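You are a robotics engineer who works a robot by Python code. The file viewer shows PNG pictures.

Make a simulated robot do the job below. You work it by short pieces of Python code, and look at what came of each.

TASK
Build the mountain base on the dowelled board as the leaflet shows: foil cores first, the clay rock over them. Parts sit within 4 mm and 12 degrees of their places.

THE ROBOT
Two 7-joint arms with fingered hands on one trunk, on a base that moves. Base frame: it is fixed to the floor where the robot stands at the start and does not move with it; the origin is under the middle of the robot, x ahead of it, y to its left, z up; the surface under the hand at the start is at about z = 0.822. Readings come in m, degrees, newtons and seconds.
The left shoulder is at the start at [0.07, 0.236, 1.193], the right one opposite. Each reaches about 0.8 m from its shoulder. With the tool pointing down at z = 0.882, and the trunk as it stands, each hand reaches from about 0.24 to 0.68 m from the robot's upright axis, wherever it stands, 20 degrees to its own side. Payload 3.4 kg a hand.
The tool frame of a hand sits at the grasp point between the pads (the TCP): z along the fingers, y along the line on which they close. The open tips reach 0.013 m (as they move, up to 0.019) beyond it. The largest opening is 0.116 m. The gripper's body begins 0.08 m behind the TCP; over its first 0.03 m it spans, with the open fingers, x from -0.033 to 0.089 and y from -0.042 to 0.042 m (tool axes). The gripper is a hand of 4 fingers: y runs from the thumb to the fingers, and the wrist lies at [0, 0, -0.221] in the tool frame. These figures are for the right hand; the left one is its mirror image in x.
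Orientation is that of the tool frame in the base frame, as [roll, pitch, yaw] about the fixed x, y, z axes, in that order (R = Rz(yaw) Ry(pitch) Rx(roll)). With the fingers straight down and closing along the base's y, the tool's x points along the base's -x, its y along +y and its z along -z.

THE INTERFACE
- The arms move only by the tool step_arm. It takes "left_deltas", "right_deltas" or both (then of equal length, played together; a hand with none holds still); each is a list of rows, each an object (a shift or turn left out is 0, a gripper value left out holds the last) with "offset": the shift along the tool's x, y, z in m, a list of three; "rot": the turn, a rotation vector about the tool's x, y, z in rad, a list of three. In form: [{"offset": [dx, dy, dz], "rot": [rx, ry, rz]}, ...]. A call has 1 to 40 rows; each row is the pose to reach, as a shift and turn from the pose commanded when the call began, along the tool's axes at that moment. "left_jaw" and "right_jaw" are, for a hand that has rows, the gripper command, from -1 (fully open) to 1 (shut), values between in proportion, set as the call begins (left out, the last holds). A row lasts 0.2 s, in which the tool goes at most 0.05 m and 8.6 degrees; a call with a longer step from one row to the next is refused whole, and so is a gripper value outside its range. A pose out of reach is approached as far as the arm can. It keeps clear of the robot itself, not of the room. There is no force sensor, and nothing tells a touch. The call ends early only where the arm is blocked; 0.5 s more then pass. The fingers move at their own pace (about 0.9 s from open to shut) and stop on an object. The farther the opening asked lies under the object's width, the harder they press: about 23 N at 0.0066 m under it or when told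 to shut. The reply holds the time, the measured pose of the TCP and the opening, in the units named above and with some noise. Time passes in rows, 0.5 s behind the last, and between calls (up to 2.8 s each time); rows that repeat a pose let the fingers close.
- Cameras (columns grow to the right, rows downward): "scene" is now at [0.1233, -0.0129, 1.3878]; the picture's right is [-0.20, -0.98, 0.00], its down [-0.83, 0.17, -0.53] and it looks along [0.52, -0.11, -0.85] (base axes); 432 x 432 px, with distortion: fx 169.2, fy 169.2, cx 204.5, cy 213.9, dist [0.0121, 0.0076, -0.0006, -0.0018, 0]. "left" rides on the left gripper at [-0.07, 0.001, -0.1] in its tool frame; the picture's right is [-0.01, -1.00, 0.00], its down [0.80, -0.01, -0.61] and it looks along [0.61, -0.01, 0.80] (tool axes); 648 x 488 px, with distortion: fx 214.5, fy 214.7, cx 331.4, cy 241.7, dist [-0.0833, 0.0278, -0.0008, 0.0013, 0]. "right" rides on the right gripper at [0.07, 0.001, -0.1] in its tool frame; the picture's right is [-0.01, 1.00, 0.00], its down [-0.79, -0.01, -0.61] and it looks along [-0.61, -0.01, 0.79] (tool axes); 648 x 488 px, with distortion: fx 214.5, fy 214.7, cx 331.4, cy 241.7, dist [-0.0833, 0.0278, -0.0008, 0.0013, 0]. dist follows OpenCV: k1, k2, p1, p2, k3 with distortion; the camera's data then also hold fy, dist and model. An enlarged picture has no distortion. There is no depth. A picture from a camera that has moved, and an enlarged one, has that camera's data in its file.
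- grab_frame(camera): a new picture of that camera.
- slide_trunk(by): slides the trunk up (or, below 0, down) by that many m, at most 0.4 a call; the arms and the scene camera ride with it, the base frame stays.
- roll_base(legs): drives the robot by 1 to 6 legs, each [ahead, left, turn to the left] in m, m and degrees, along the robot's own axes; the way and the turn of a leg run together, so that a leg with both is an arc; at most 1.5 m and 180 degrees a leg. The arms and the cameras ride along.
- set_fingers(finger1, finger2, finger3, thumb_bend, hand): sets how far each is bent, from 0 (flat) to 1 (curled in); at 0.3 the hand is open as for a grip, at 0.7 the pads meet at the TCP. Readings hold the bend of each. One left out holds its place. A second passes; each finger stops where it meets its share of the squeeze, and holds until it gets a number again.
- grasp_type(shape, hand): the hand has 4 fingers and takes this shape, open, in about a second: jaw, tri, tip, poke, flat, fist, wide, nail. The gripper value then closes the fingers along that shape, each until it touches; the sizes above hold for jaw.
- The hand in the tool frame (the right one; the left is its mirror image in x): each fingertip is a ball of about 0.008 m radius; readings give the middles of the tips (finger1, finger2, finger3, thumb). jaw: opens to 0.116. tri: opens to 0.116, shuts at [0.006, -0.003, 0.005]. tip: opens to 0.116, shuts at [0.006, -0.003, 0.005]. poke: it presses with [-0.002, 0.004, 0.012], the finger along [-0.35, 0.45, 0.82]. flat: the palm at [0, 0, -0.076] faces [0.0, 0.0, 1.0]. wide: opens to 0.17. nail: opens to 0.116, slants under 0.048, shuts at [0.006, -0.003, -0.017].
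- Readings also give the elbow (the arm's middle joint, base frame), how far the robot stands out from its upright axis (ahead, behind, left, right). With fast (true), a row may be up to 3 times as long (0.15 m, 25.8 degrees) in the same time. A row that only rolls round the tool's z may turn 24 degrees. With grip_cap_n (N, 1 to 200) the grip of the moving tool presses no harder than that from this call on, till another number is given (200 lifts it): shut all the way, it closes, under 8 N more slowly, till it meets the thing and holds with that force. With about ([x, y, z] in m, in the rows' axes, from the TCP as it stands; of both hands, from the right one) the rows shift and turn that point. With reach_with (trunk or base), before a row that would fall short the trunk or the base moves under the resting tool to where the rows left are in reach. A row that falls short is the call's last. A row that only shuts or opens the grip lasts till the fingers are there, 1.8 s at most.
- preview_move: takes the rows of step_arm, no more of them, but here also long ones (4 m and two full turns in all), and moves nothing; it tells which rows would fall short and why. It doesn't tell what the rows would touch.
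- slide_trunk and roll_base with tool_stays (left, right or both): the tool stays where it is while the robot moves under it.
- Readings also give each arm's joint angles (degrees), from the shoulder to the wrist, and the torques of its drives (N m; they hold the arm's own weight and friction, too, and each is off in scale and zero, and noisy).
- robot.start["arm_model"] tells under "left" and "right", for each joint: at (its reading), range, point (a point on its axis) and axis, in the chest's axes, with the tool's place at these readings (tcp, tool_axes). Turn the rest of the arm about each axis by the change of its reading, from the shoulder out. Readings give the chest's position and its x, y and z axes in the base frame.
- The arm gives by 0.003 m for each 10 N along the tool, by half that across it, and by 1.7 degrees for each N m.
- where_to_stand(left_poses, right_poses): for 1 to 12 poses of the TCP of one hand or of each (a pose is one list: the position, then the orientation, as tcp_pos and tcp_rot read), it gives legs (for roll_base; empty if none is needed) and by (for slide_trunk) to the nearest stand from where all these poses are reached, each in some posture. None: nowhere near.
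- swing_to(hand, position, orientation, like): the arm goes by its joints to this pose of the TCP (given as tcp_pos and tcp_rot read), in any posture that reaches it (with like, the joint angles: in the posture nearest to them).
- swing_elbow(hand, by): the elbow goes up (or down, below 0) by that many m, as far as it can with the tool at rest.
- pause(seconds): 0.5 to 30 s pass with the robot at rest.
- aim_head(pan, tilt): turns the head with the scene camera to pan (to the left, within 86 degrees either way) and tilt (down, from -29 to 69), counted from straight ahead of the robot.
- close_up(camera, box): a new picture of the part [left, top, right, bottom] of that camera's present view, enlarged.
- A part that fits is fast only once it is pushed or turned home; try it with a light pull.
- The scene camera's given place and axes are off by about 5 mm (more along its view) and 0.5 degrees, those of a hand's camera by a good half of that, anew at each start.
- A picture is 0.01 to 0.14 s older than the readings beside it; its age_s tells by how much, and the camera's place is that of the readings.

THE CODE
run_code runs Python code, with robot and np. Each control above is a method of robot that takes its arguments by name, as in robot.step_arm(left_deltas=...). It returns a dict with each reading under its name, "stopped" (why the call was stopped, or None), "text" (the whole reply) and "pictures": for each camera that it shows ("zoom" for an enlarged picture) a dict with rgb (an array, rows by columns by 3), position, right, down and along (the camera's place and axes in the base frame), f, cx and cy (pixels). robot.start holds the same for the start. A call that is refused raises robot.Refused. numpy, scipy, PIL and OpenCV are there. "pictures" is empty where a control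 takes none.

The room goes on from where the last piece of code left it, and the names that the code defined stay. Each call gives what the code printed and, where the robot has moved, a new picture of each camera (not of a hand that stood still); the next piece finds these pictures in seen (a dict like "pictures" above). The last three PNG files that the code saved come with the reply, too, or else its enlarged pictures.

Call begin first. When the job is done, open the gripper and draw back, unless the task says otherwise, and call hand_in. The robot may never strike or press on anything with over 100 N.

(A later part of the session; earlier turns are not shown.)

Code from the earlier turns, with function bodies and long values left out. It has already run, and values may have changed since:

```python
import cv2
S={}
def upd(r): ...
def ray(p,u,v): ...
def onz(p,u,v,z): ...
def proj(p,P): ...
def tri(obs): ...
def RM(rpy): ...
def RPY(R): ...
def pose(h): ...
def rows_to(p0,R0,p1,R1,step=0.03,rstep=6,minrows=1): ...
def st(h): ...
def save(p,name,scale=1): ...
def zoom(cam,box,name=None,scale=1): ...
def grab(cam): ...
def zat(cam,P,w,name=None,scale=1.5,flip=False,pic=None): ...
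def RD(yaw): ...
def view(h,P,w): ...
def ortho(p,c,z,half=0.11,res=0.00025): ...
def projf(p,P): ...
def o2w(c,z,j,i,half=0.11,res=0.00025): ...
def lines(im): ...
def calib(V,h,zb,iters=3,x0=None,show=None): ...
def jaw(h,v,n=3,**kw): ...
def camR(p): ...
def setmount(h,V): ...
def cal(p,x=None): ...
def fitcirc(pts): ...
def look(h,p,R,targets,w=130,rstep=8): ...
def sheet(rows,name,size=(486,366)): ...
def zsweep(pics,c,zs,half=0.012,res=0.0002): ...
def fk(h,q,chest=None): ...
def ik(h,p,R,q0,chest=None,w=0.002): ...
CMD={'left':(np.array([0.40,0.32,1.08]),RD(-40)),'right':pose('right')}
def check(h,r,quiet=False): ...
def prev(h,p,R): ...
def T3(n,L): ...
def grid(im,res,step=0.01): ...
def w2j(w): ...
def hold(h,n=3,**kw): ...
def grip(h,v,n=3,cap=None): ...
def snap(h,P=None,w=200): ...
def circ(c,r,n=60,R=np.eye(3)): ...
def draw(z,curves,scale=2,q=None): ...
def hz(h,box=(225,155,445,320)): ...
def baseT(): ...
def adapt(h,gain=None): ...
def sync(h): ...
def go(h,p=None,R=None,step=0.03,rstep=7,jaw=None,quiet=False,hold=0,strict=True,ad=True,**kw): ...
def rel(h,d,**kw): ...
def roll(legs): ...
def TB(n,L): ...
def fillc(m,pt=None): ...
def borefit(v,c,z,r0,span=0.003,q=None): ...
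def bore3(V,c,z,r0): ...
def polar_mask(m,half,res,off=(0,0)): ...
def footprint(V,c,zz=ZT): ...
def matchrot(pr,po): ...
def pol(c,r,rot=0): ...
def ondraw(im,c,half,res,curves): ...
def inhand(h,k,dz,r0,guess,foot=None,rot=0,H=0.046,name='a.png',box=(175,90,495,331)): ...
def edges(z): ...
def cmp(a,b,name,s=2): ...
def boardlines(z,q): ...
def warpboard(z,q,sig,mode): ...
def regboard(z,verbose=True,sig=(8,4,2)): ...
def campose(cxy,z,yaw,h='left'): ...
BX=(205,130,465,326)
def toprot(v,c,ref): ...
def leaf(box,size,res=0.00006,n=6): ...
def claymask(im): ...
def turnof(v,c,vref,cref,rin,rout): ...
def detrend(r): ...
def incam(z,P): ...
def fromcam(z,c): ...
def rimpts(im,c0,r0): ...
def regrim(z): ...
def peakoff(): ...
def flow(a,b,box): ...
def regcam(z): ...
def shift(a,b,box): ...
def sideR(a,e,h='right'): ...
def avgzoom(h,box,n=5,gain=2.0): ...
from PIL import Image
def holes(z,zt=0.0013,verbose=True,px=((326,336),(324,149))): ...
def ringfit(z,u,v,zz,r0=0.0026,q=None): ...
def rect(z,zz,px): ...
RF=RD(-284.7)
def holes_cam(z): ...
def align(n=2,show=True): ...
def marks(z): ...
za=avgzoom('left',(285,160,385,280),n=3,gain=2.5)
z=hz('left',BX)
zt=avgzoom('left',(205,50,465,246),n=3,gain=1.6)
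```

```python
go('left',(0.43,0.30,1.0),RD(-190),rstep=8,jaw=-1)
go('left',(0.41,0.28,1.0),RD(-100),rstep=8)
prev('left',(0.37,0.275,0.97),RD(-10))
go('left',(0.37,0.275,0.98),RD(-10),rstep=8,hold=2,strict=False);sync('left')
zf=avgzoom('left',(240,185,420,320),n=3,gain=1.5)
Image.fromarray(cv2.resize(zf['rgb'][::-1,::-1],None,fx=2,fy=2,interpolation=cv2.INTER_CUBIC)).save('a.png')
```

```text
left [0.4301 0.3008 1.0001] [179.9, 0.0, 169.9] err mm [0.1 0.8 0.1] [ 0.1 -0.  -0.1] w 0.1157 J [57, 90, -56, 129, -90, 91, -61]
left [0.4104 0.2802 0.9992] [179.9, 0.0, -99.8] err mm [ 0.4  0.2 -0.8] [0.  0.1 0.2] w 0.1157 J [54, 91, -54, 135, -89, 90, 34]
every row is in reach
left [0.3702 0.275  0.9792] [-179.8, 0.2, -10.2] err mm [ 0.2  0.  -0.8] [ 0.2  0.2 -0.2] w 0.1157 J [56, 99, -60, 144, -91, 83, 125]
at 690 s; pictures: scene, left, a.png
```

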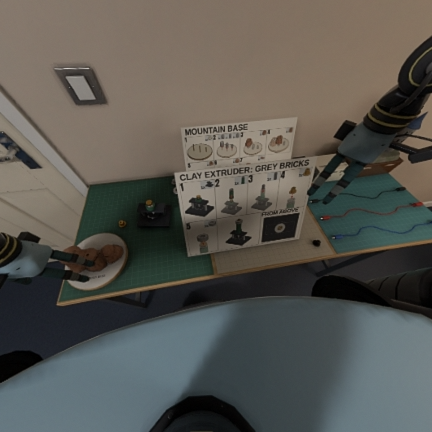

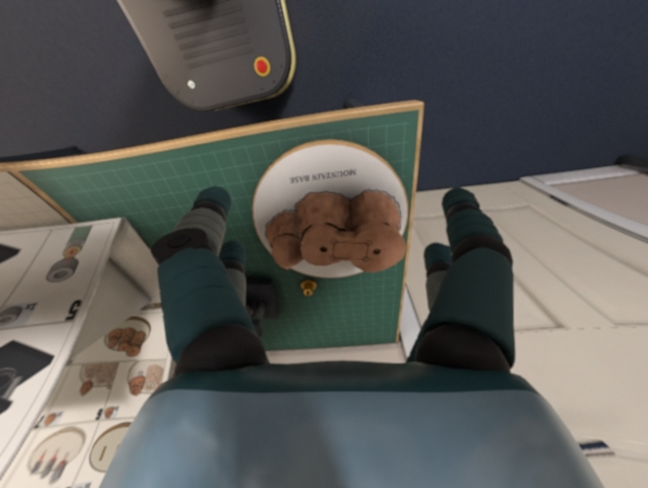

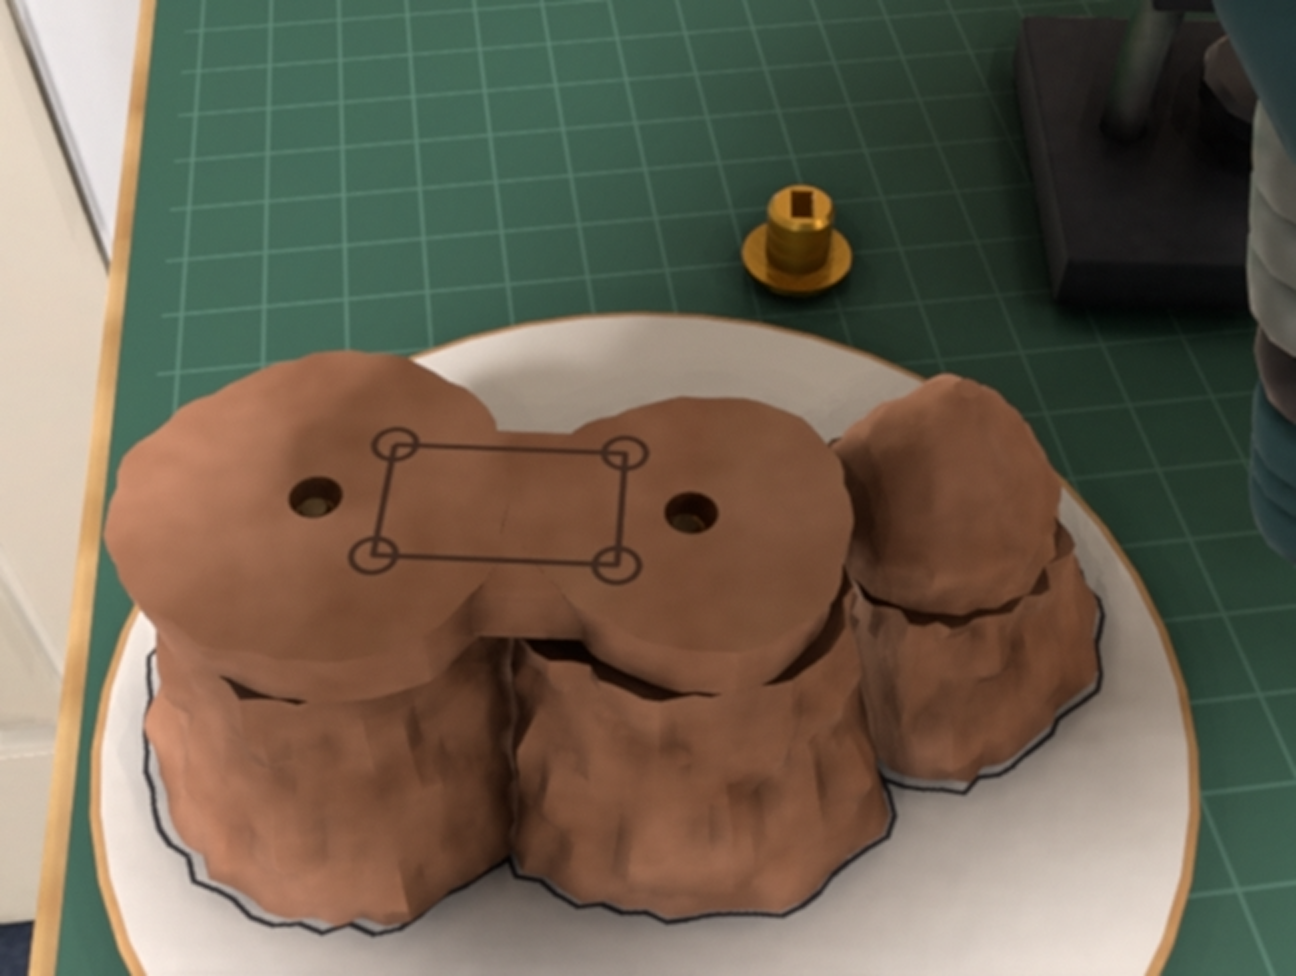

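```python
zl=avgzoom('left',(60,305,190,405),n=3,gain=1.4)
Image.fromarray(cv2.resize(zl['rgb'][::-1,::-1],None,fx=2,fy=2,interpolation=cv2.INTER_CUBIC)).save('a.png')
import glob,os
print(sorted([f for f in glob.glob('*.png') if not f[0].isdigit()]))
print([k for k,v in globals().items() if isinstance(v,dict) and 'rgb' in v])
```

```text
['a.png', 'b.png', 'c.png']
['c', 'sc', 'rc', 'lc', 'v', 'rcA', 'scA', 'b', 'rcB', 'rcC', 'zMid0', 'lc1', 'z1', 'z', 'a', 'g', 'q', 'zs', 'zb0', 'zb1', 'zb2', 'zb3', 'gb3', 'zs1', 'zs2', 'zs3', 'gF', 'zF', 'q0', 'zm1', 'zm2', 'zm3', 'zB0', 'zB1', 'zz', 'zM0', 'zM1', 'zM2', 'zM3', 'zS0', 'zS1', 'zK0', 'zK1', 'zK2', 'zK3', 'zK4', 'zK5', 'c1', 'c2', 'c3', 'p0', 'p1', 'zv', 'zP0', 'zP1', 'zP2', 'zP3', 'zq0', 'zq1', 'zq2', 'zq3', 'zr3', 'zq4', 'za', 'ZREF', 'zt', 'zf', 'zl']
at 690 s; pictures: a.png
```

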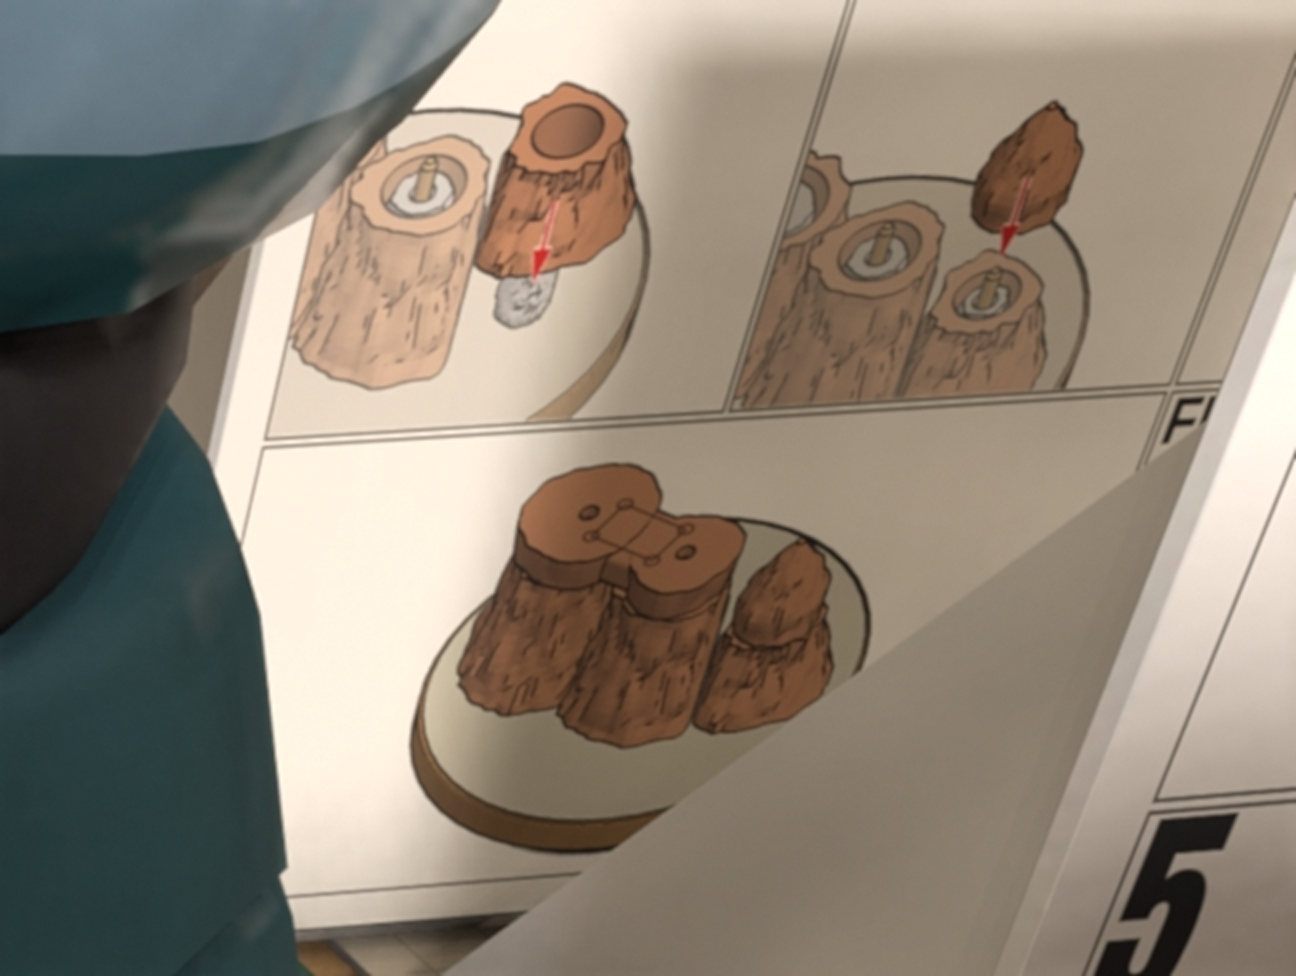

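```python
go('left',(0.39,0.33,1.03),RD(-60),rstep=8,strict=False);sync('left')
upd(robot.slide_trunk(by=0.08))
upd(robot.pause(seconds=3))
print({k:S[k] for k in ('left_tcp_pos','right_tcp_pos','left_width','right_width','stopped')})
now=robot.grab_frame(camera='scene')['pictures']['scene']
st=robot.start['pictures']['scene']
Image.fromarray(np.hstack([cv2.resize(st['rgb'],None,fx=2,fy=2,interpolation=cv2.INTER_CUBIC),cv2.resize(now['rgb'],None,fx=2,fy=2,interpolation=cv2.INTER_CUBIC)])).save('a.png')
zz=robot.close_up(camera='scene',box=[60,170,210,310])['pictures']['zoom']
Image.fromarray(cv2.resize(zz['rgb'],None,fx=2,fy=2,interpolation=cv2.INTER_CUBIC)).save('b.png')
```

```text
left [0.3897 0.3306 1.0285] [179.9, -0.5, -59.7] err mm [-0.3  0.6 -1.5] [-0.5 -0.2  0.3] w 0.1157 J [67, 104, -62, 134, -82, 89, 62]
{'left_tcp_pos': [0.3899, 0.3306, 1.1098], 'right_tcp_pos': [0.42, -0.4194, 1.1879], 'left_width': 0.1157, 'right_width': 0.1158, 'stopped': None}
at 697 s; pictures: scene, right, left, a.png, b.png
```

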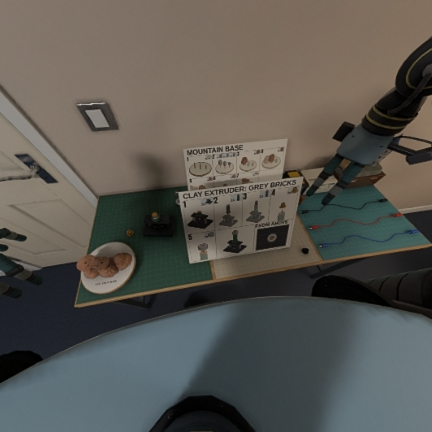

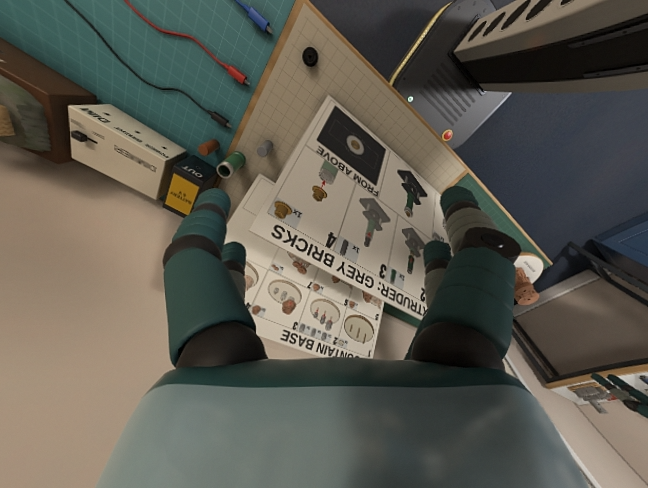

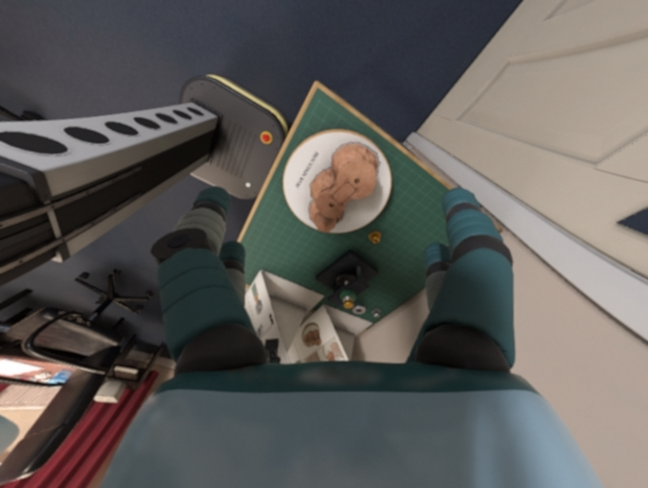

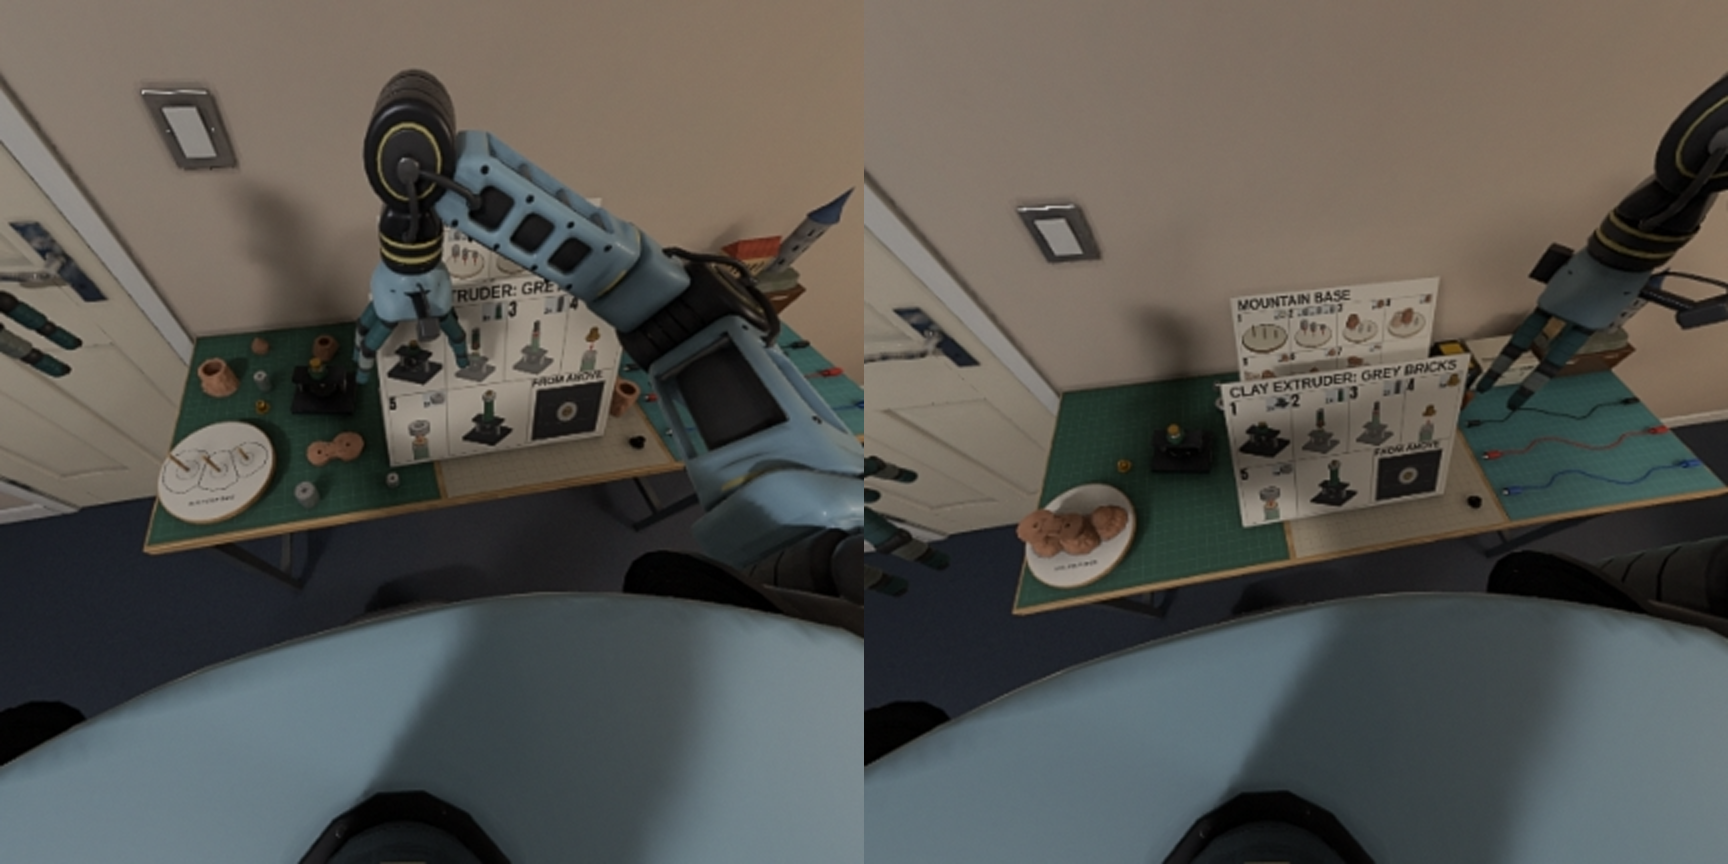

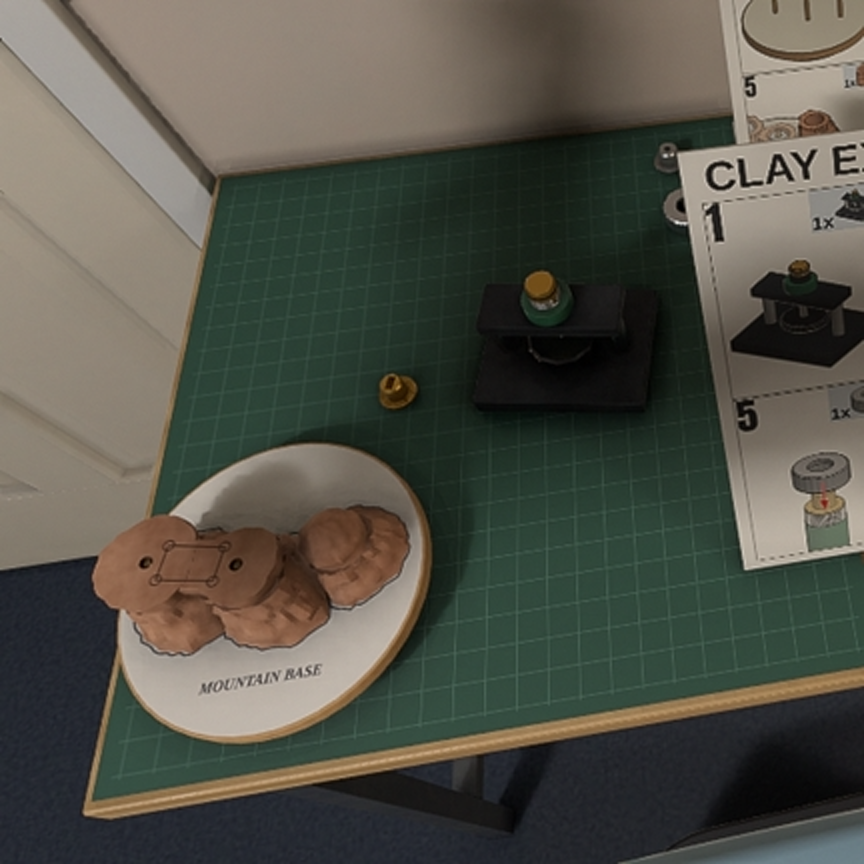

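Request:
hand_in()

```text
Handed in.
```

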